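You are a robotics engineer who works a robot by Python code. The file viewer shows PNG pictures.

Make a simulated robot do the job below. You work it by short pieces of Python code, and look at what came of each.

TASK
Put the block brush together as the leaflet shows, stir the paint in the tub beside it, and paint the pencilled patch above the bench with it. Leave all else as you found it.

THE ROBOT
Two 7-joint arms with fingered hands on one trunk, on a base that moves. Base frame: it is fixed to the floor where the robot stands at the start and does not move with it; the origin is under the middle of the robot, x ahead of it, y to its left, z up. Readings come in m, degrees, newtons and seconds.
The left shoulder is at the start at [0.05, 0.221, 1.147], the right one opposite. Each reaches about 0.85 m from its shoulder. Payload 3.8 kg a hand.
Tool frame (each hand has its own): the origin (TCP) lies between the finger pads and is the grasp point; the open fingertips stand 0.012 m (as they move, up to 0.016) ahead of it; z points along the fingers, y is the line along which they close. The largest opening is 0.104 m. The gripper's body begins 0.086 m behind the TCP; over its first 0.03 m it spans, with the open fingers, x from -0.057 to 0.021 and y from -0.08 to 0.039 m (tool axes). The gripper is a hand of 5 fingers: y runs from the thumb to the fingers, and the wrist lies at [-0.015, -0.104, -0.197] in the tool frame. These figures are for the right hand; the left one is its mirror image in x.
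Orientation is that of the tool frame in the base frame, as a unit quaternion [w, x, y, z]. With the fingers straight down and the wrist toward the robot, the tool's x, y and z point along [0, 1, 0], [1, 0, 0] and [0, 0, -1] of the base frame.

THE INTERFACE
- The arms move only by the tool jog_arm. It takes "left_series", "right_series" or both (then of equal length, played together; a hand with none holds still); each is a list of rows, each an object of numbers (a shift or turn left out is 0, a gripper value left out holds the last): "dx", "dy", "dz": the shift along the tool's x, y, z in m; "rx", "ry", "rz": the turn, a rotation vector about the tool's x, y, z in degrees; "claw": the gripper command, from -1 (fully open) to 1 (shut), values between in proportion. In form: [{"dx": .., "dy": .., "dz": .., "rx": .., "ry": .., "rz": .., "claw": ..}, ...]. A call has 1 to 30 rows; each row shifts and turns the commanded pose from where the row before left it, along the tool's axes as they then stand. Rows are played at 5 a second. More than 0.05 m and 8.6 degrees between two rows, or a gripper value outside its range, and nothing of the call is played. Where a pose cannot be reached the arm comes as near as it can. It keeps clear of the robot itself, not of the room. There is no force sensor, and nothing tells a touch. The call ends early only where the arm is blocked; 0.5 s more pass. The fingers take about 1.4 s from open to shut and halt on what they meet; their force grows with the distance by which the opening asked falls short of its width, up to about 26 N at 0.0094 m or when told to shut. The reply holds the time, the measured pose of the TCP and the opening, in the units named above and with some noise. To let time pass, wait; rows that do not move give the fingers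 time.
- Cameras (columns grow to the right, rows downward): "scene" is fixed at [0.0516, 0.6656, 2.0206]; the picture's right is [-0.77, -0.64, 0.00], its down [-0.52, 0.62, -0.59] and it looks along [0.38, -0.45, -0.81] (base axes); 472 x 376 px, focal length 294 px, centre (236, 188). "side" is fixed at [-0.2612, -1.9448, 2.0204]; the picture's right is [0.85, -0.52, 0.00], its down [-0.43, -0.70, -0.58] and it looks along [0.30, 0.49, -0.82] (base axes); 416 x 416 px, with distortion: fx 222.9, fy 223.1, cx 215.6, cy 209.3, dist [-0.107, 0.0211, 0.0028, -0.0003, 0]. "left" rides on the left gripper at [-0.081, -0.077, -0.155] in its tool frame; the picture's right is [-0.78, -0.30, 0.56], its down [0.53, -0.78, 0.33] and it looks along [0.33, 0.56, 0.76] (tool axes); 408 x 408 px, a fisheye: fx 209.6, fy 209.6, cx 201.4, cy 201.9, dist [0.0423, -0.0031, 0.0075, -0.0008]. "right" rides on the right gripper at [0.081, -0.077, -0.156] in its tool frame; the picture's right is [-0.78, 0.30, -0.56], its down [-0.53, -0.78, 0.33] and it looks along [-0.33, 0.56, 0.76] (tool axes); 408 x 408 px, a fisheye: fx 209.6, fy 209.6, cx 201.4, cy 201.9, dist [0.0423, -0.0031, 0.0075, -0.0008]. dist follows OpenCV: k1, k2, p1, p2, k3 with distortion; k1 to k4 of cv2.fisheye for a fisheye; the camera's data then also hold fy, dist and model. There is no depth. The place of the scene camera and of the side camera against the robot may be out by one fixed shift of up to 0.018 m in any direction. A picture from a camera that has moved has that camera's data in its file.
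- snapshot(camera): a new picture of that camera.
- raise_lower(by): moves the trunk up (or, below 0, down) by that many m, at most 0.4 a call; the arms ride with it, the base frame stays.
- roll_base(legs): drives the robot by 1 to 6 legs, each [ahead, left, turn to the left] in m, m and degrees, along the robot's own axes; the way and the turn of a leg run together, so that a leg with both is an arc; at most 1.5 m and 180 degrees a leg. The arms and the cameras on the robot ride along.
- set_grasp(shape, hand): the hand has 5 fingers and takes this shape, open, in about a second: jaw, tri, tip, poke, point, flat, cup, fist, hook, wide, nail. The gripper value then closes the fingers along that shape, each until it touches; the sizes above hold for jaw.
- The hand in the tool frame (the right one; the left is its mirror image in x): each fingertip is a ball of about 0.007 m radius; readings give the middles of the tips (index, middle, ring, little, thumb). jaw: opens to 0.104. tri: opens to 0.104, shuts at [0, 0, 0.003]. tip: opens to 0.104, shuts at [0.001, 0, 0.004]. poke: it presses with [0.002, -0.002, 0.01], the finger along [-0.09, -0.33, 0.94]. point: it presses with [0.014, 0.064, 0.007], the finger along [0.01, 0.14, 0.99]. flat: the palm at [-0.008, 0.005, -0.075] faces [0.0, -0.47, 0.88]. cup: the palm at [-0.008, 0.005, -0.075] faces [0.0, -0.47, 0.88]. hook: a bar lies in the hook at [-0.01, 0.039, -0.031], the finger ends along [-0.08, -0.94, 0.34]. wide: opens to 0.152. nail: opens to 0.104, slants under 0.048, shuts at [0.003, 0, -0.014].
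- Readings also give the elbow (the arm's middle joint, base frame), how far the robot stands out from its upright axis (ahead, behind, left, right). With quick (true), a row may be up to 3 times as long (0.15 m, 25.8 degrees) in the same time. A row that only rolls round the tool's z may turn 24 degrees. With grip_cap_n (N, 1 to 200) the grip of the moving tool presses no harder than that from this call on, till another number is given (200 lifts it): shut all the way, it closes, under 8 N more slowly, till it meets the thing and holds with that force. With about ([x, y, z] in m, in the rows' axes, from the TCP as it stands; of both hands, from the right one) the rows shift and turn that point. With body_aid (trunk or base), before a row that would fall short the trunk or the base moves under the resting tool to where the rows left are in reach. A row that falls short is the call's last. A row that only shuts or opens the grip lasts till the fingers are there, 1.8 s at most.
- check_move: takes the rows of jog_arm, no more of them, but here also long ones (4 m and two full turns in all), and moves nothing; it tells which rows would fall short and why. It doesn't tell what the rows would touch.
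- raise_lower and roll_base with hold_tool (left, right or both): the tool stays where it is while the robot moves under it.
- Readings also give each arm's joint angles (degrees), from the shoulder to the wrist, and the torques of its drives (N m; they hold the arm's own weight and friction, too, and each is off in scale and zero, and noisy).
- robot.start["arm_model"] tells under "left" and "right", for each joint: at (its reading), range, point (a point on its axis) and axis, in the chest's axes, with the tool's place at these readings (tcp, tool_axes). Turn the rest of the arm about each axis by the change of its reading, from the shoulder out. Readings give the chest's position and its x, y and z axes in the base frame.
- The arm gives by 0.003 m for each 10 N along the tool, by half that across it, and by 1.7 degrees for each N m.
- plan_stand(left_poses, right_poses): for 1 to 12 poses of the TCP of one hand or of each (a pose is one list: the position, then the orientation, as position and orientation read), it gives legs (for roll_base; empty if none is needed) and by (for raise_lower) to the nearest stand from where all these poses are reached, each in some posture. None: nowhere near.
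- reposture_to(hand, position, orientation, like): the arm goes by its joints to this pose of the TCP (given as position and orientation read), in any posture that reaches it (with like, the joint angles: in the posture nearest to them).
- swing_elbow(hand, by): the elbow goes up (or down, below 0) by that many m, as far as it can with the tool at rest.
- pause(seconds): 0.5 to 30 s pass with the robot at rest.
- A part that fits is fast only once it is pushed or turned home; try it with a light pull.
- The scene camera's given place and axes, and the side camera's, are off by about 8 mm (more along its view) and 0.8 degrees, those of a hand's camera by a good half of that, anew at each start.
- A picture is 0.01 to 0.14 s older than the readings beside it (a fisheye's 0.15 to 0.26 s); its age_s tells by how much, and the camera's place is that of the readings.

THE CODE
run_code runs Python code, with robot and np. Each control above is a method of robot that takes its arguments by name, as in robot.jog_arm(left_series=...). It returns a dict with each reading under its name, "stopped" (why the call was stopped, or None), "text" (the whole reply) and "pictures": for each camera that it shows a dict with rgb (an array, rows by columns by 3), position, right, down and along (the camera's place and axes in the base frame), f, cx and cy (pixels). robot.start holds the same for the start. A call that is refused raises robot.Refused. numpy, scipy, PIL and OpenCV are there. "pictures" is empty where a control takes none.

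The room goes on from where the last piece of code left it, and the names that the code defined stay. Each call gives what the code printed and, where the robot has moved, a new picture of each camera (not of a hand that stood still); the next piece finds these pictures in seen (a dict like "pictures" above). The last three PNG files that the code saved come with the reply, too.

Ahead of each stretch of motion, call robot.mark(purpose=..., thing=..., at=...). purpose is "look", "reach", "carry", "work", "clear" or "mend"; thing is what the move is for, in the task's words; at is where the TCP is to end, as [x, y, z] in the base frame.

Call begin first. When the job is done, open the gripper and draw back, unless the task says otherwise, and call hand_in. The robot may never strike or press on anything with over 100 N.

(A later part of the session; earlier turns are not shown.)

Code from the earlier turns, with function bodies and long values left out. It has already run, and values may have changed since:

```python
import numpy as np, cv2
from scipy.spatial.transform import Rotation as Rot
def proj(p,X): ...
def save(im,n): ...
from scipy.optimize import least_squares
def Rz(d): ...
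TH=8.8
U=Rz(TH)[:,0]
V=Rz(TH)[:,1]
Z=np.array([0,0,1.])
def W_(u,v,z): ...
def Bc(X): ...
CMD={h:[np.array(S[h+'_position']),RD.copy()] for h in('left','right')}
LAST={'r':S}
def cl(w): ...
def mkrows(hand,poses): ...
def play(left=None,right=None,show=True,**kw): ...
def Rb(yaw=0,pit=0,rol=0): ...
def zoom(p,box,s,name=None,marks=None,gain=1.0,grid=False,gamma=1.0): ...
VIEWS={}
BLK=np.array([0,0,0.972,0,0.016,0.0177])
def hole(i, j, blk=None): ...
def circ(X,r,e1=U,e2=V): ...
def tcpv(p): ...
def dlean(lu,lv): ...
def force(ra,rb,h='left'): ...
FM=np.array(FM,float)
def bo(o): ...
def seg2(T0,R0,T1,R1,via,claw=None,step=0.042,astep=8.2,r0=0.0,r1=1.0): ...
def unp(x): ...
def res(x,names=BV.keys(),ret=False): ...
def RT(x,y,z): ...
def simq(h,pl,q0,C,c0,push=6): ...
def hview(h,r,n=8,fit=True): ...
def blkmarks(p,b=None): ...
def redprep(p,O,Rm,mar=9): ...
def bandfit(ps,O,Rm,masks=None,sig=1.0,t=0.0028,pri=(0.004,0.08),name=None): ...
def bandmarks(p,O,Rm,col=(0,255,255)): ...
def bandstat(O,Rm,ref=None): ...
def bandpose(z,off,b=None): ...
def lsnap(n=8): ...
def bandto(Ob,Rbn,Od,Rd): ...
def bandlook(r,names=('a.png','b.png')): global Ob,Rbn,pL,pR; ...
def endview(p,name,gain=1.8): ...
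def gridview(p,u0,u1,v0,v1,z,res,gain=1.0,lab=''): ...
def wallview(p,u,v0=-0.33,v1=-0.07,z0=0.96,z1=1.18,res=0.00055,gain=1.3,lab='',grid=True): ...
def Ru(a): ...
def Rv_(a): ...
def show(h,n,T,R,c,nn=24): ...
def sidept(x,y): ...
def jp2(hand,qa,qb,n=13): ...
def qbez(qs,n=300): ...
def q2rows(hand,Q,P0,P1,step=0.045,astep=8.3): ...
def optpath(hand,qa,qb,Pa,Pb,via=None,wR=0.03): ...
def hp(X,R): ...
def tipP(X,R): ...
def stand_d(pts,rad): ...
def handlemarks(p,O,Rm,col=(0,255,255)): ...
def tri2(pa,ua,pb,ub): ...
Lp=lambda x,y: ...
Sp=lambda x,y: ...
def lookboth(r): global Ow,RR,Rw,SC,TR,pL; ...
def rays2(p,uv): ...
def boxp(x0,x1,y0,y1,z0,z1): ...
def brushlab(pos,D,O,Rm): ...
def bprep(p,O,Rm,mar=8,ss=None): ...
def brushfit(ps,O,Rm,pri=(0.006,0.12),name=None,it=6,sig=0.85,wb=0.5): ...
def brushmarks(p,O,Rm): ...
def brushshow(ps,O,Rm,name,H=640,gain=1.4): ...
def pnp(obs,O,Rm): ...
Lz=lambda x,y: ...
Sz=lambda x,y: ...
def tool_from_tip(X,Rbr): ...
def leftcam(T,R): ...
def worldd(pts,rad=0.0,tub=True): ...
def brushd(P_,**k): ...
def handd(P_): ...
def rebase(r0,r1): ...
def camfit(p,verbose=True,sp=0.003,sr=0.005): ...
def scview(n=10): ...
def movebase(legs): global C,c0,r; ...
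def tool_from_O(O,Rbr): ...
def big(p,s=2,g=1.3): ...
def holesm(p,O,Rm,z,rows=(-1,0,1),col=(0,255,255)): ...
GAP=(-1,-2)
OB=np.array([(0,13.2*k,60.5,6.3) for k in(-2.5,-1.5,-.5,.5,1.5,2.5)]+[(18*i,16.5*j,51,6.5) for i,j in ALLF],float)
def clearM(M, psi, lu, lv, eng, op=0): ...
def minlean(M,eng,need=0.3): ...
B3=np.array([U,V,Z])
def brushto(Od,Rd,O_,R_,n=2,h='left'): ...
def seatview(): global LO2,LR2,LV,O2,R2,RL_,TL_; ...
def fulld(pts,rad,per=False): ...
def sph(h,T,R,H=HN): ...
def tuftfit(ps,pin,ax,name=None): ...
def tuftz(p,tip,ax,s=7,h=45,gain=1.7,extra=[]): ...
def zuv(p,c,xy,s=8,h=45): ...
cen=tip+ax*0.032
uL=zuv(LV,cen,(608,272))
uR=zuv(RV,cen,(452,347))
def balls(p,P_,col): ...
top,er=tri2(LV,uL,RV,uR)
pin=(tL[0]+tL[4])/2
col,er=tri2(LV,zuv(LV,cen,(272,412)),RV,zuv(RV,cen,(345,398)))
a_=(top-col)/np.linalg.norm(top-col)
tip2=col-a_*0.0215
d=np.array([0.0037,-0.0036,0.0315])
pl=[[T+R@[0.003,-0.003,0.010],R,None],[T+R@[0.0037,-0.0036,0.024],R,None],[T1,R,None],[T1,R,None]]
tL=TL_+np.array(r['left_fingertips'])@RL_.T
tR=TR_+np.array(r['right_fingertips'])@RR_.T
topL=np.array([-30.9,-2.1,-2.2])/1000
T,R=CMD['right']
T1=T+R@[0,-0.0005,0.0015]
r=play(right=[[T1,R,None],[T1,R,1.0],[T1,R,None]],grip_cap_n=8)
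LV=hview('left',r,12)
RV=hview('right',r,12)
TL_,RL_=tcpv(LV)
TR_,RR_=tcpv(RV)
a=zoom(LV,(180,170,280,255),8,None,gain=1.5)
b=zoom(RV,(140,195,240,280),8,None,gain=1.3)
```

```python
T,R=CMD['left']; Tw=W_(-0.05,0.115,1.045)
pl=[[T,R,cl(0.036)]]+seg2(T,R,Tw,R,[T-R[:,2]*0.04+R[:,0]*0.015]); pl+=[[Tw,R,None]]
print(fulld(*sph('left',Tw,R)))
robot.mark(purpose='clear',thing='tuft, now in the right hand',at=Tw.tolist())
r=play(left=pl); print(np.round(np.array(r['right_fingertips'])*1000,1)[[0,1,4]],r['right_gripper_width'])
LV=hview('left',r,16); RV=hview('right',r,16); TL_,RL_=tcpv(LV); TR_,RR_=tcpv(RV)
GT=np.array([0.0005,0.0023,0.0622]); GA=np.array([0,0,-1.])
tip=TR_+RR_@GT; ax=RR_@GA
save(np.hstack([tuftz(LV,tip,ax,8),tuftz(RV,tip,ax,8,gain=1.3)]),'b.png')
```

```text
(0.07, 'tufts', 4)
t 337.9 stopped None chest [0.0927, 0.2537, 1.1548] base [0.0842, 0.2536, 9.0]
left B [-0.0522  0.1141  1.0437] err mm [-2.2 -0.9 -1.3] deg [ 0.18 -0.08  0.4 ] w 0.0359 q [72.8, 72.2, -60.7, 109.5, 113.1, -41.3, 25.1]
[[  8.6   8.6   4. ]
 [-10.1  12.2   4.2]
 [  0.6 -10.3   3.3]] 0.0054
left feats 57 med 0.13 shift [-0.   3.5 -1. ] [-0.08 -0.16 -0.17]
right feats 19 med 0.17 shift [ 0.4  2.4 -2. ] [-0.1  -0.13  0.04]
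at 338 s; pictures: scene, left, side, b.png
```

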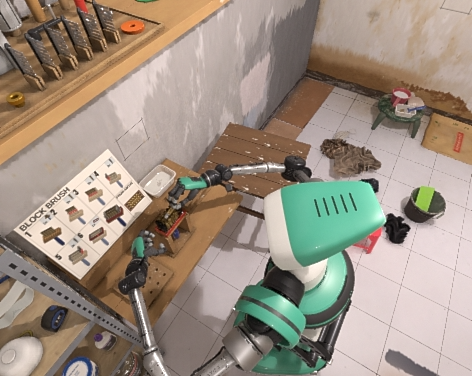

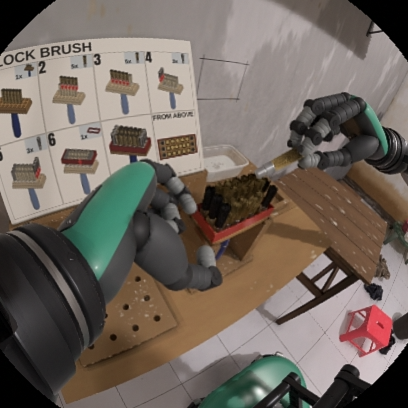

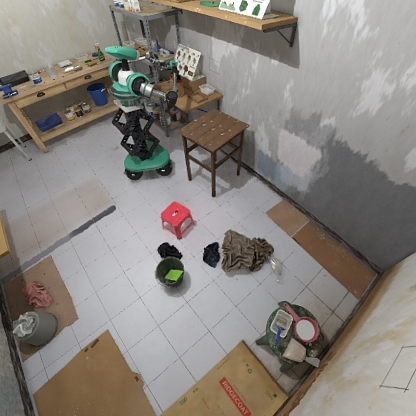

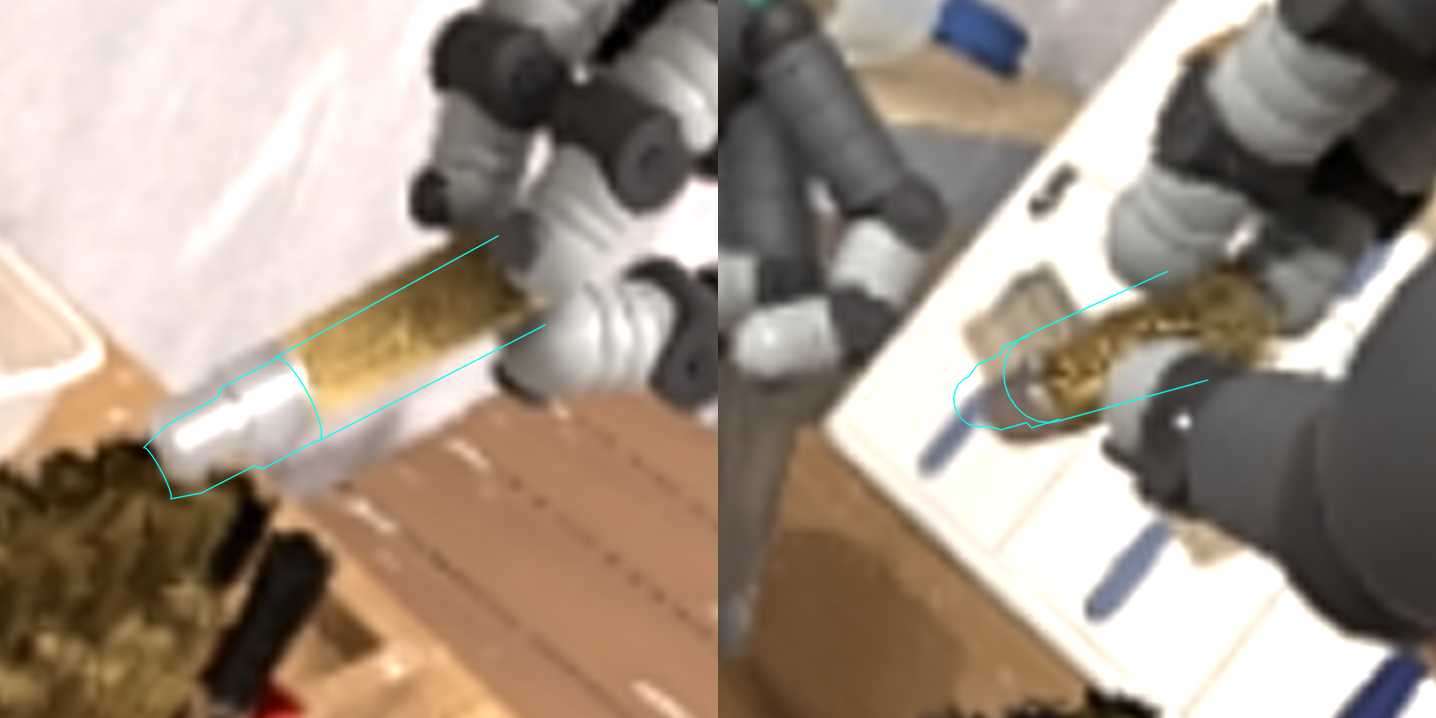

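```python
cen=tip+ax*0.032
tR=TR_+np.array(r['right_fingertips'])@RR_.T
def fit_t(obs,tip0,ax0):
    e1=np.cross(ax0,Z+0.3*U); e1/=np.linalg.norm(e1); e2=np.cross(ax0,e1)
    def g(x): a=ax0+x[3]*e1+x[4]*e2; return tip0+x[:3],a/np.linalg.norm(a)
    def f(x):
        t,a=g(x); return np.concatenate([(proj(p,t+a*s_)-uv)*w for p,s_,uv,w in obs]+[x[:3]/0.02,x[3:]/0.5])
    s=least_squares(f,np.zeros(5),x_scale=[1e-3]*3+[0.02]*2); print(np.round(s.fun[:-5],1)); return g(s.x)
obs=[(LV,0,zuv(LV,cen,(161,450)),1),(LV,0.0215,zuv(LV,cen,(301,376)),1),(LV,0.048,zuv(LV,cen,(470,287)),0.5),(RV,0.0,zuv(RV,cen,(294,412)),1),(RV,0.0215,zuv(RV,cen,(352,382)),1),(RV,0.0625,zuv(RV,cen,(514,312)),0.7)]
t2,a2=fit_t(obs,tip,ax); print(np.round(RR_.T@(t2-TR_)*1000,1),np.round(RR_.T@a2,3),np.round(RR_.T@(t2+a2*0.058-TR_)*1000,1))
save(np.hstack([tuftz(LV,t2,a2,9,40,1.3,extra=balls(LV,tR[[0,1,4]],(255,0,255))),tuftz(RV,t2,a2,12,30,gain=1.3,extra=balls(RV,tR[[0,1,4]],(255,0,255)))]),'b.png')
```

```text
[ 0.  -0.   0.   0.3 -0.1  0.4 -0.2 -0.1  0.6 -0.  -0.  -0.2]
[-3.9  2.5 59.6] [ 0.05   0.015 -0.999] [-1.   3.4  1.7]
at 338 s; pictures: b.png
```

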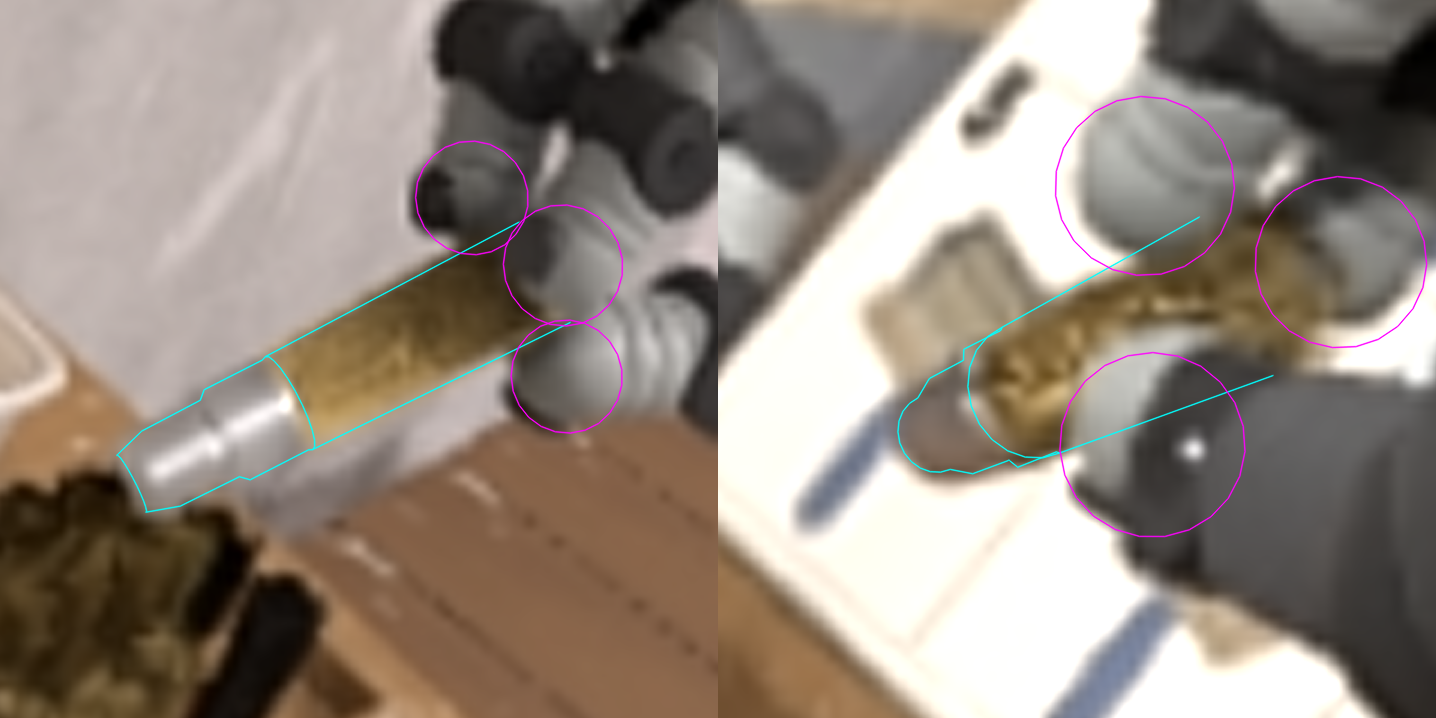

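```python
GT=RR_.T@(t2-TR_)-[0,0,0.0004]; GA=RR_.T@a2
pS=VIEWS['lS']; Rs0=Rz(TH+BLK[3])
Os,Rs=brushfit([pS,RV,LV],hole(0,0),Rs0); print(Bc(Os),np.round(Rot.from_matrix(B3@Rs).as_rotvec(degrees=True),2))
def ringm(p,O,Rm,z,rad,ijs,col): return [(proj(p,circ(O+Rm@[0.0181*i,0.0165*j,z],rad)),col,'loop') for i,j in ijs]
ij7=[(i,j) for i in(-1,1) for j in range(-3,4) if (i,j)!=GAP]+[(0,3),(0,-3)]
a=zoom(pS,(235,188,355,298),8,None,gain=1.7,marks=ringm(pS,hole(0,0),Rs0,0.051,0.0068,ij7,(255,0,255))+ringm(pS,hole(0,0),Rs0,0,0.0053,[GAP],(0,255,255))+bandmarks(pS,hole(0,0)-0.0107*Z,Rs0,(0,255,0)))
uv=proj(pS,hole(*GAP)); b=zoom(pS,(uv[0]-14,uv[1]-14,uv[0]+14,uv[1]+14),30,None,gain=2.0,marks=ringm(pS,hole(0,0),Rs0,0,0.0053,[GAP],(0,255,255)))
save(a,'a.png'); save(b,'b.png'); print(Bc(pS['position']))
```

```text
brushfit it 5 moved [ 0.9  0.3 -0.7] [0.4 1.  0.6] sd [0.1 0.1 0.1] [0.1 0.1 0.1]
[0.0061 0.0035 0.9642] [0.55 0.87 1.11]
[-0.0641  0.0291  1.2449]
at 338 s; pictures: a.png, b.png
```

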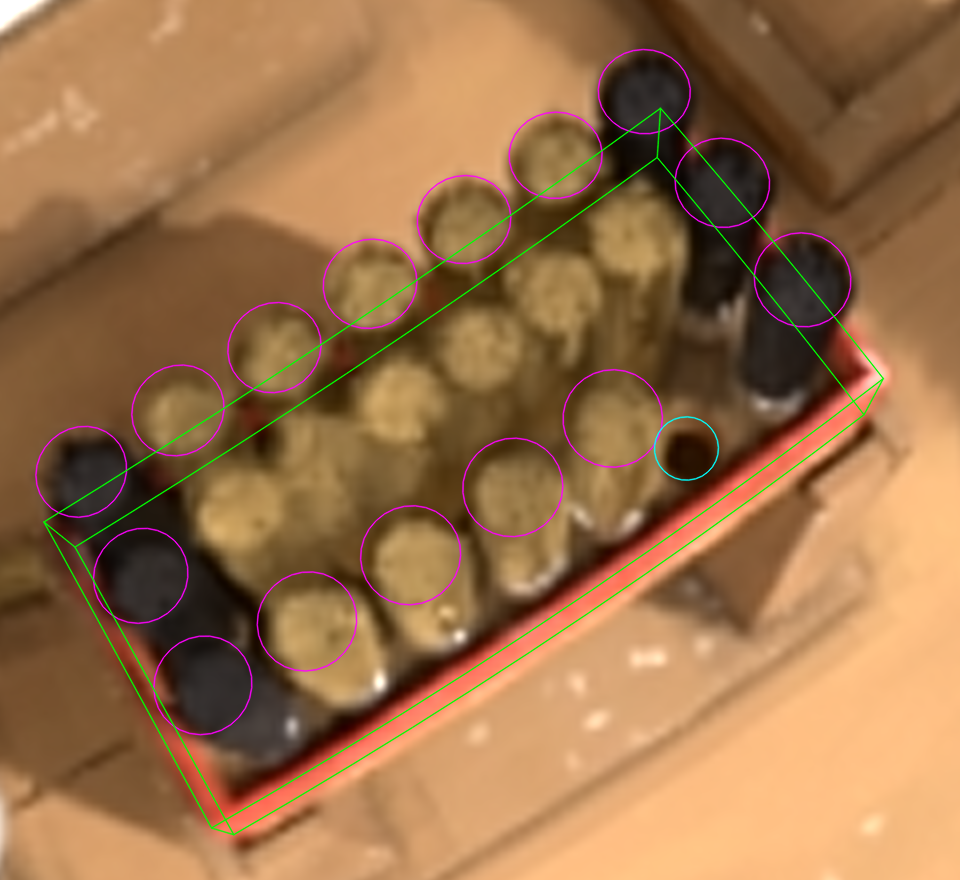

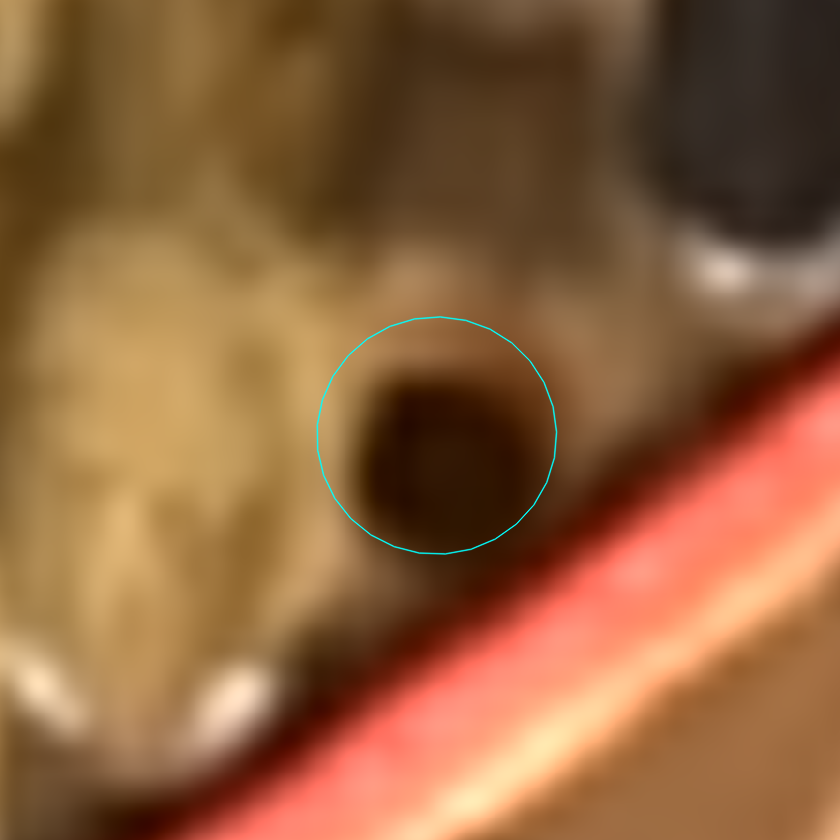

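```python
ft=np.array(r['right_fingertips'])*1000
def handM(ft):
    F=FM*[1,1,-1,1]; th=F[:9].copy(); fa=F[9:17].copy(); fb=F[17:25].copy()
    th[:,:3]+=ft[4]-th[0,:3]; fa[:,:3]+=ft[1]-fa[0,:3]; fb[:,:3]+=ft[0]-fb[0,:3]; return np.vstack([th,fa,fb])
MH=handM(ft)
def insR(psi,lu,lv):
    # tool orientation such that the tuft leans by lu,lv
    a=GA; ax_=np.cross(a,[0,0,-1.]); Rc=Rot.from_rotvec(ax_/np.linalg.norm(ax_)*np.arccos(-a[2])).as_matrix()
    return dlean(lu,lv)@Rb(psi)@Rc
def insT(R,h): return hole(*GAP)+R@GA*h-R@GT
def clr(R,h,op=0):
    M=MH.copy(); M[:,1]+=op*np.sign(M[:,1]-2); P=(Bc(insT(R,h)+M[:,:3]/1000@R.T)-BLK[:3])*1000
    dr=np.hypot(P[:,None,0]-OB[:,0],P[:,None,1]-OB[:,1])-OB[:,3]; dz=P[:,None,2]-OB[:,2]
    d=np.where((dr>0)&(dz>0),np.hypot(dr,dz),np.maximum(dr,dz))-M[:,3:4]; return d.min(),np.unravel_index(d.argmin(),d.shape)
for a in(10,11,12,13,14):
    best=sorted([(round(min(clr(insR(psi,-a,lv),-0.006)[0],clr(insR(psi,-a,lv),-0.006,2.5)[0]+0.5),1),psi,lv) for psi in range(-20,95,5) for lv in range(-5,6)])[::-1]
    print(a,best[:5])
```

```text
10 [(np.float64(0.2), 70, -5), (np.float64(-0.1), 70, -4), (np.float64(-0.5), 75, -5), (np.float64(-0.6), 65, -5), (np.float64(-0.8), 70, -3)]
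11 [(np.float64(0.6), 70, -5), (np.float64(0.4), 65, -5), (np.float64(0.0), 65, -4), (np.float64(-0.1), 60, -5), (np.float64(-0.2), 70, -4)]
12 [(np.float64(1.3), 65, -5), (np.float64(0.9), 60, -5), (np.float64(0.8), 65, -4), (np.float64(0.5), 70, -5), (np.float64(0.4), 60, -4)]
13 [(np.float64(1.8), 60, -5), (np.float64(1.4), 65, -5), (np.float64(1.4), 60, -4), (np.float64(1.1), 55, -4), (np.float64(1.0), 60, -3)]
14 [(np.float64(1.8), 60, -5), (np.float64(1.6), 60, -4), (np.float64(1.6), 55, -3), (np.float64(1.6), 55, -4), (np.float64(1.3), 65, -5)]
at 338 s; pictures: none, as the robot has not moved
```

```python
RI=insR(62,-12.5,-3.5); T,R=CMD['right']; offR=TR_-T; print(np.round(B3@offR*1000,1),clr(RI,-0.006),clr(RI,-0.008))
dRv=RR_@R.T; RIc=dRv.T@RI
offR=bo([0.0005,0.0008,-0.0005])
Thv=insT(RI,0.007)-offR; aI=RI@GA
Tpre=insT(RI,0.030)-offR-0.006*U
pl=seg2(T,R,Tpre,RIc,[W_(-0.06,-0.03,1.115),Tpre+aI*0.04-0.012*U],r1=0.7)+[[Thv+aI*0.008,RIc,None],[Thv,RIc,None],[Thv,RIc,None]]
for P_ in pl: print(np.round((Bc(P_[0]+offR+P_[1]@GT)-Bc(hole(*GAP)))*1000,1))
print(robot.check_move(right_series=mkrows('right',pl))['text'][:40])
```

```text
[ 0.7  1.3 -2.2] (np.float64(1.3876301442931611), (np.int64(10), np.int64(7))) (np.float64(0.07995382831597819), (np.int64(10), np.int64(7)))
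[-23.1  60.2 109.5]
[-26.3  46.  100.5]
[-28.1  32.5  89.5]
[-28.   20.6  77.5]
[-26.5  10.1  65.8]
[-23.8   0.6  55. ]
[-12.6  -1.8  29.2]
[-3.3 -0.9 14.6]
[-1.6 -0.4  6.8]
[-1.6 -0.4  6.8]
every row is in reach
right fingertips a
at 338 s; pictures: scene, side
```

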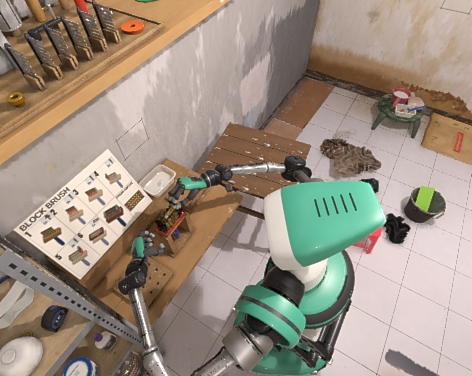

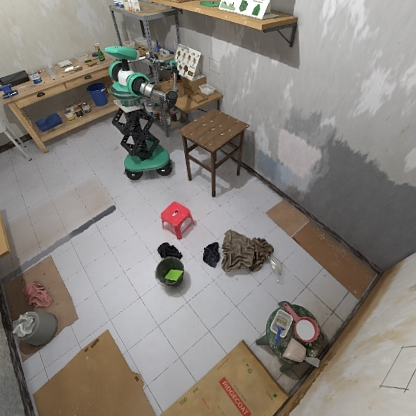

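```python
robot.mark(purpose='mend',thing='dropped tuft back to its hole in the block',at=Thv.tolist())
r=play(right=pl)
def gaplook(h=None):
    global LV,RV,TL_,RL_,TR_,RR_,tip,ax
    r=LAST['r']; LV=hview('left',r,16); RV=hview('right',r,16); TL_,RL_=tcpv(LV); TR_,RR_=tcpv(RV)
    tip=TR_+RR_@GT; ax=RR_@GA; print('tip rel hole',np.round((Bc(tip)-Bc(hole(*GAP)))*1000,1),'lean',np.round(np.degrees(B3@ax)[:2],1),np.round(np.array(r['right_fingertips'])*1000,1)[[0,1,4]].tolist())
    ims=[]
    for p in(LV,RV):
        ex=ringm(p,hole(0,0),Rs0,0,0.0053,[GAP],(255,0,255))+ringm(p,hole(0,0),Rs0,0.051,0.0068,[(-1,-3),(-1,-1),(-1,0),(-1,3)],(255,255,0))+bandmarks(p,hole(0,0)-0.0107*Z,Rs0,(0,255,0))
        ims.append(np.vstack([tuftz(p,tip,ax,9,40,1.6,extra=ex),zoom(p,tuple(np.r_[proj(p,tip+ax*0.032)-40,proj(p,tip+ax*0.032)+40]),9,None,gain=1.6)[:718,:718]]))
    save(np.hstack(ims),'a.png')
gaplook()
```

```text
t 340.0 stopped None chest [0.0932, 0.2541, 1.154] base [0.0842, 0.2536, 9.0]
right B [-0.0298 -0.0392  1.0291] err mm [-0.1 -2.1 -0.3] deg [-0.25  0.06 -0.06] w 0.0047 q [87.5, 38.7, -68.2, 102.3, 80.2, -59.8, -2.5]
left feats 55 med 0.12 shift [ 0.9  2.7 -0.9] [-0.05 -0.02 -0.23]
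right feats 42 med 0.12 shift [0.9 1.4 1.2] [ 0.08 -0.05 -0.02]
tip rel hole [-1.4 -2.   7.9] lean [-12.3  -3.2] [[8.6, 8.6, 4.0], [-10.1, 12.2, 4.2], [-0.6, -10.6, 3.0]]
at 340 s; pictures: scene, right, side, a.png
```

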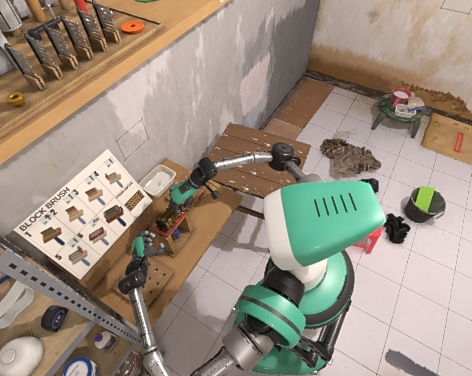

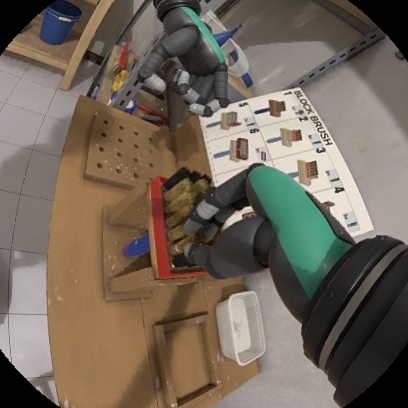

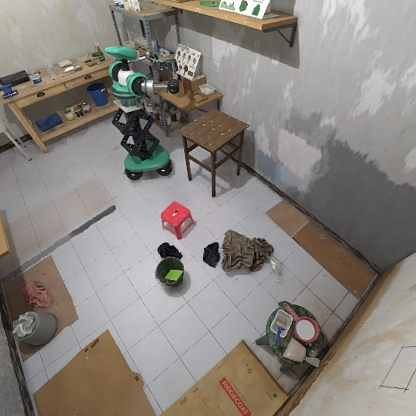

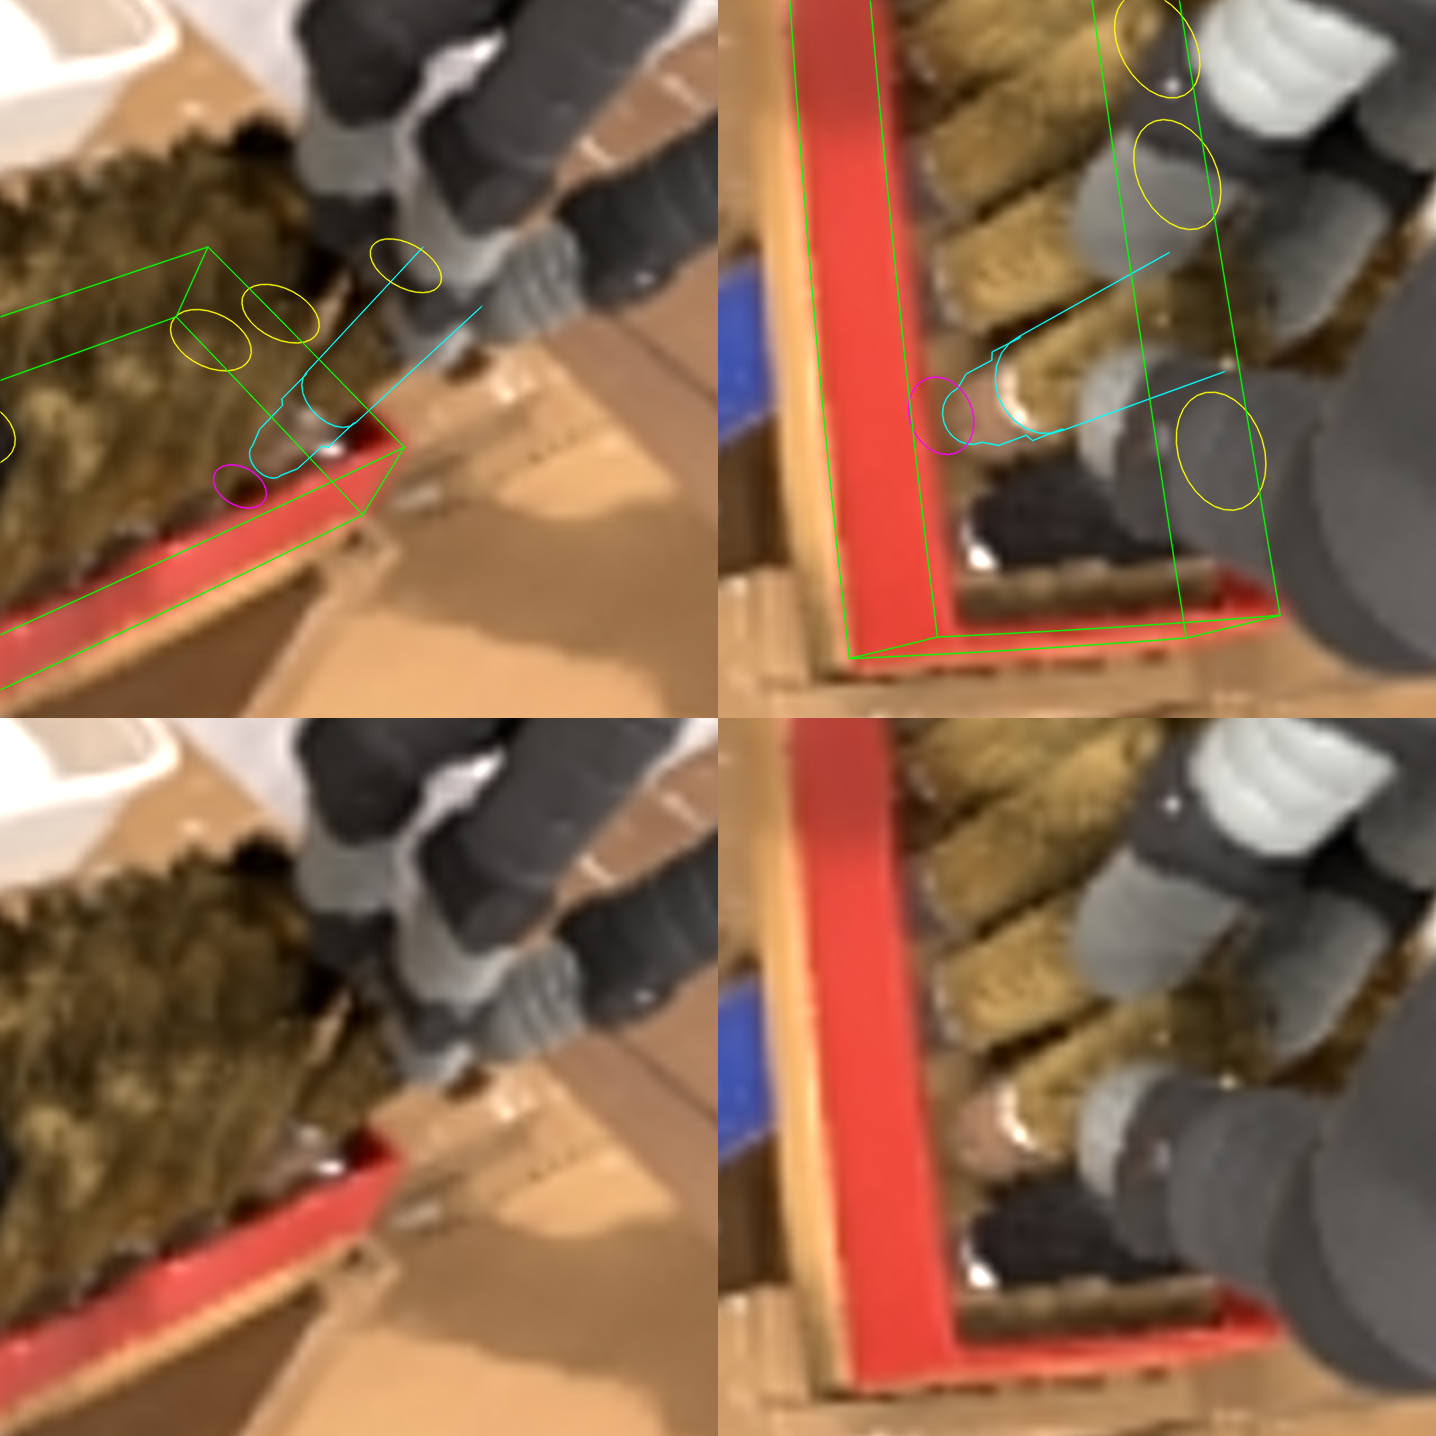

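```python
T,R=CMD['right']; T1=T+0.0012*V; dn=-ax
pl=[[T1+dn*0.003,R,None],[T1+dn*0.009,R,None],[T1+dn*0.013,R,None],[T1+dn*0.0142,R,None],[T1+dn*0.0142,R,None]]
robot.mark(purpose='mend',thing='dropped tuft into its hole',at=pl[-1][0].tolist())
r0=r; r=play(right=pl); print('force',force(r0,r,'right')); gaplook()
```

```text
t 341.1 stopped None chest [0.0916, 0.2539, 1.1549] base [0.0841, 0.2536, 9.0]
right B [-0.0274 -0.035   1.0222] err mm [-0.7  0.   6.7] deg [ 0.29 -0.26 -0.17] w 0.0053 q [86.6, 38.4, -68.6, 101.8, 79.1, -58.5, -2.8]
force [-0.2  2.7  8.3]
left feats 57 med 0.13 shift [ 0.9  2.4 -1.9] [ 0.02 -0.19 -0.3 ]
right feats 48 med 0.12 shift [ 0.6  0.8 -0.8] [-0.1  -0.07 -0.1 ]
tip rel hole [ 1.2  1.5 -1.6] lean [-12.7  -3.5] [[8.6, 8.6, 4.0], [-9.2, 11.6, 3.0], [-0.6, -10.6, 3.0]]
at 341 s; pictures: scene, right, side, a.png
```

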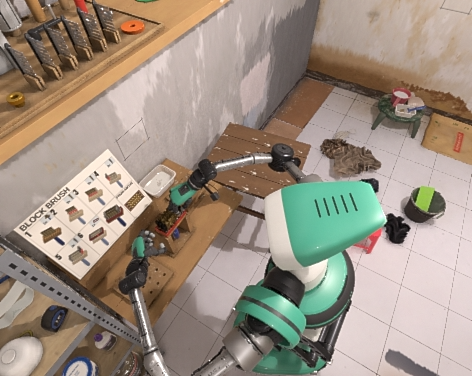

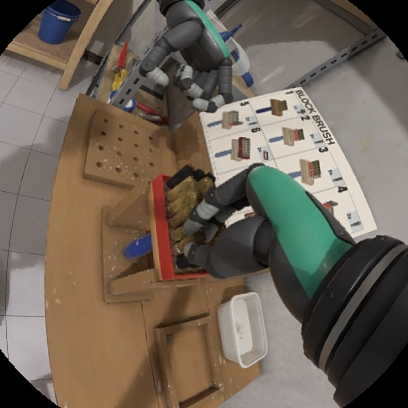

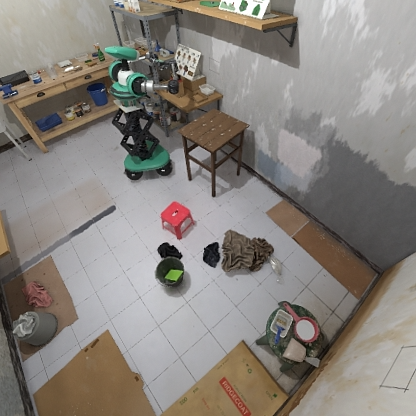

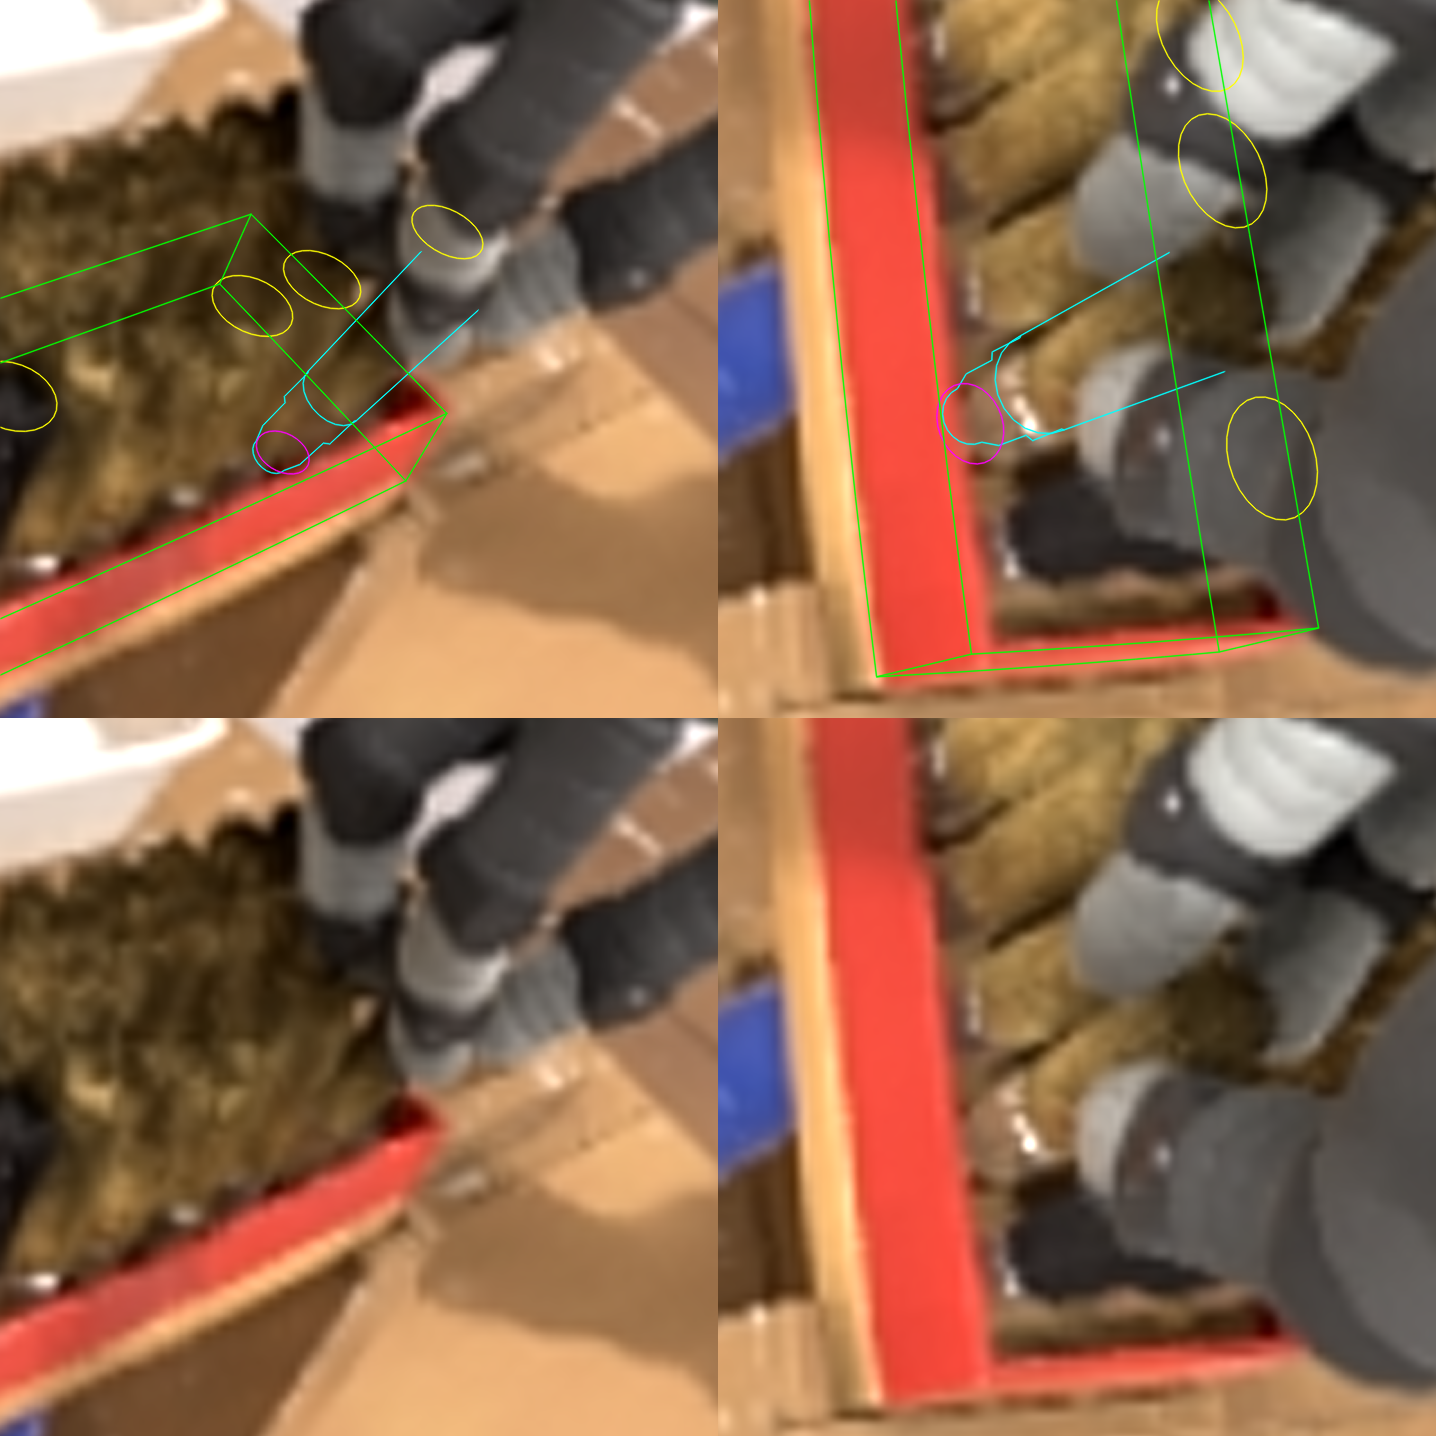

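```python
T,R=CMD['right']; T1=T+ax*0.009-0.0008*U-0.0012*V
pl=[[T+ax*0.0075,R,None],[T1,R,None],[T1,R,None]]
robot.mark(purpose='mend',thing='dropped tuft into its hole',at=T1.tolist())
r0=r; r=play(right=pl); print('force',force(r0,r,'right')); gaplook()
```

```text
t 342.0 stopped None chest [0.0938, 0.254, 1.1561] base [0.0842, 0.2536, 9.0]
right B [-0.0287 -0.0375  1.0231] err mm [ 0.8 -0.6 -1.2] deg [ 0.    0.14 -0.15] w 0.0052 q [86.8, 38.8, -68.2, 102.3, 79.6, -59.3, -2.6]
force [ 4.  -0.4 -8.7]
left feats 54 med 0.13 shift [ 1.7  3.2 -1.8] [ 0.02 -0.15 -0.29]
right feats 50 med 0.11 shift [ 1.5  0.6 -2.1] [ 0.03 -0.1  -0.06]
tip rel hole [ 0.7 -1.3 -1. ] lean [-12.4  -3.3] [[8.6, 8.6, 4.0], [-9.3, 12.2, 4.2], [0.8, -9.7, 2.8]]
at 342 s; pictures: scene, right, side, a.png
```

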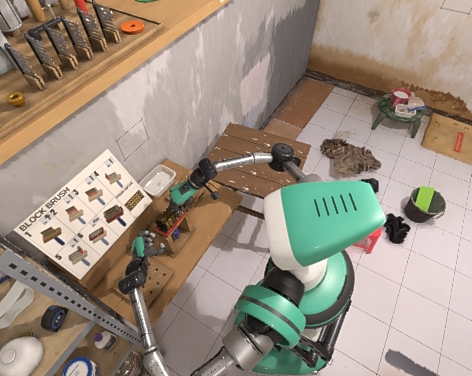

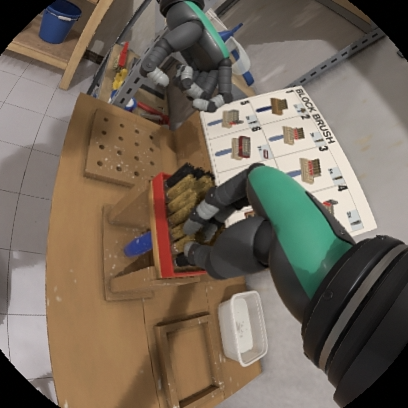

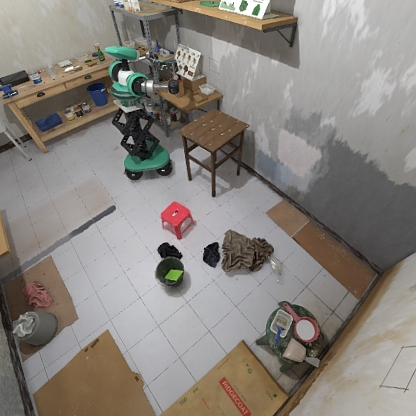

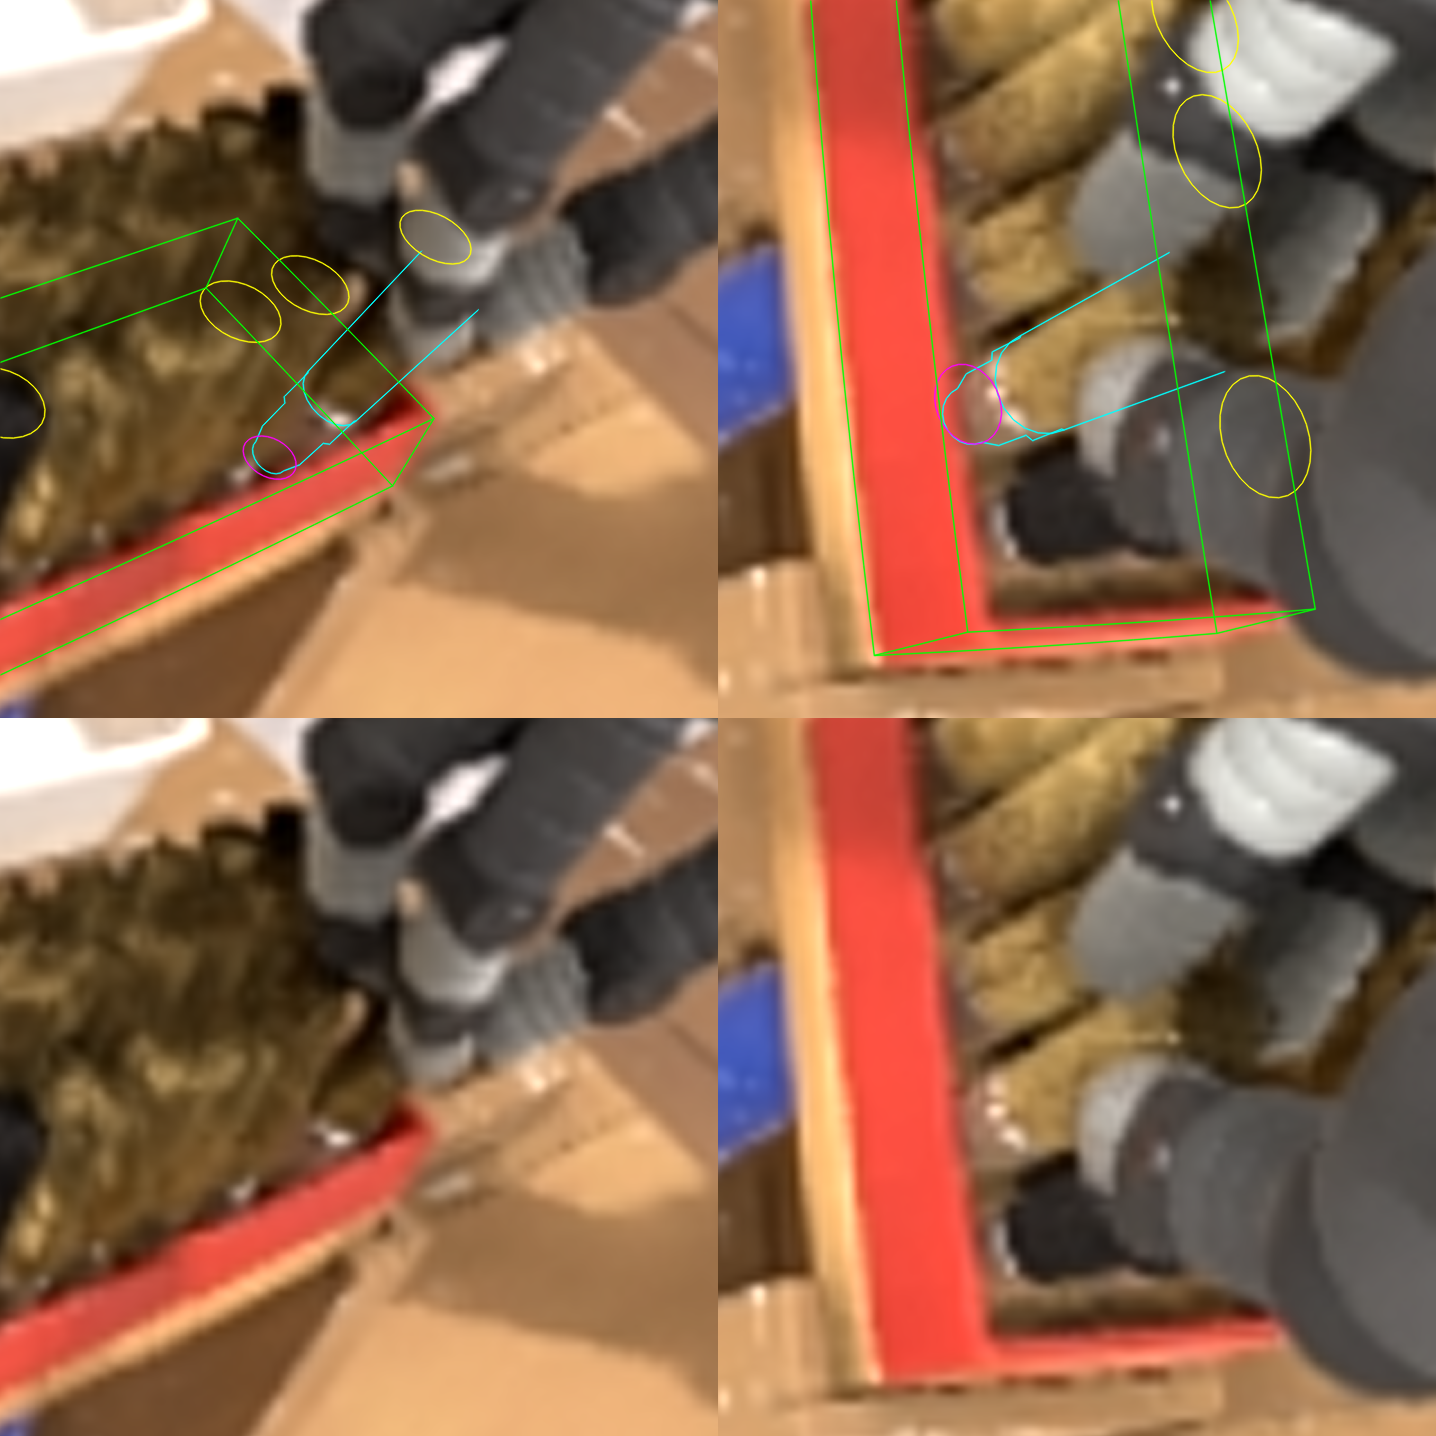

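```python
T,R=CMD['right']; T1=T; dn=-ax
pl=[[T1+dn*0.003,R,None],[T1+dn*0.0055,R,None],[T1+dn*0.0075,R,None],[T1+dn*0.0075,R,None]]
r0=r; r=play(right=pl); print('force',force(r0,r,'right')); gaplook()
```

```text
t 342.9 stopped None chest [0.0935, 0.2535, 1.1561] base [0.0842, 0.2536, 9.0]
right B [-0.0275 -0.0369  1.0172] err mm [ 0.4 -0.5  0.2] deg [ 0.31 -0.15 -0.16] w 0.0053 q [86.1, 38.7, -68.4, 102.1, 79.0, -58.5, -2.8]
force [-1.2 -1.5  4.3]
left feats 46 med 0.11 shift [ 1.9  4.  -1.8] [-0.01 -0.12 -0.3 ]
right feats 50 med 0.13 shift [ 1.2  1.6 -0.4] [-0.09  0.09 -0.04]
tip rel hole [ 1.3 -1.1 -5. ] lean [-12.5  -3.4] [[8.6, 8.6, 4.0], [-9.3, 12.2, 4.2], [0.8, -9.7, 2.8]]
at 343 s; pictures: scene, right, side, a.png
```

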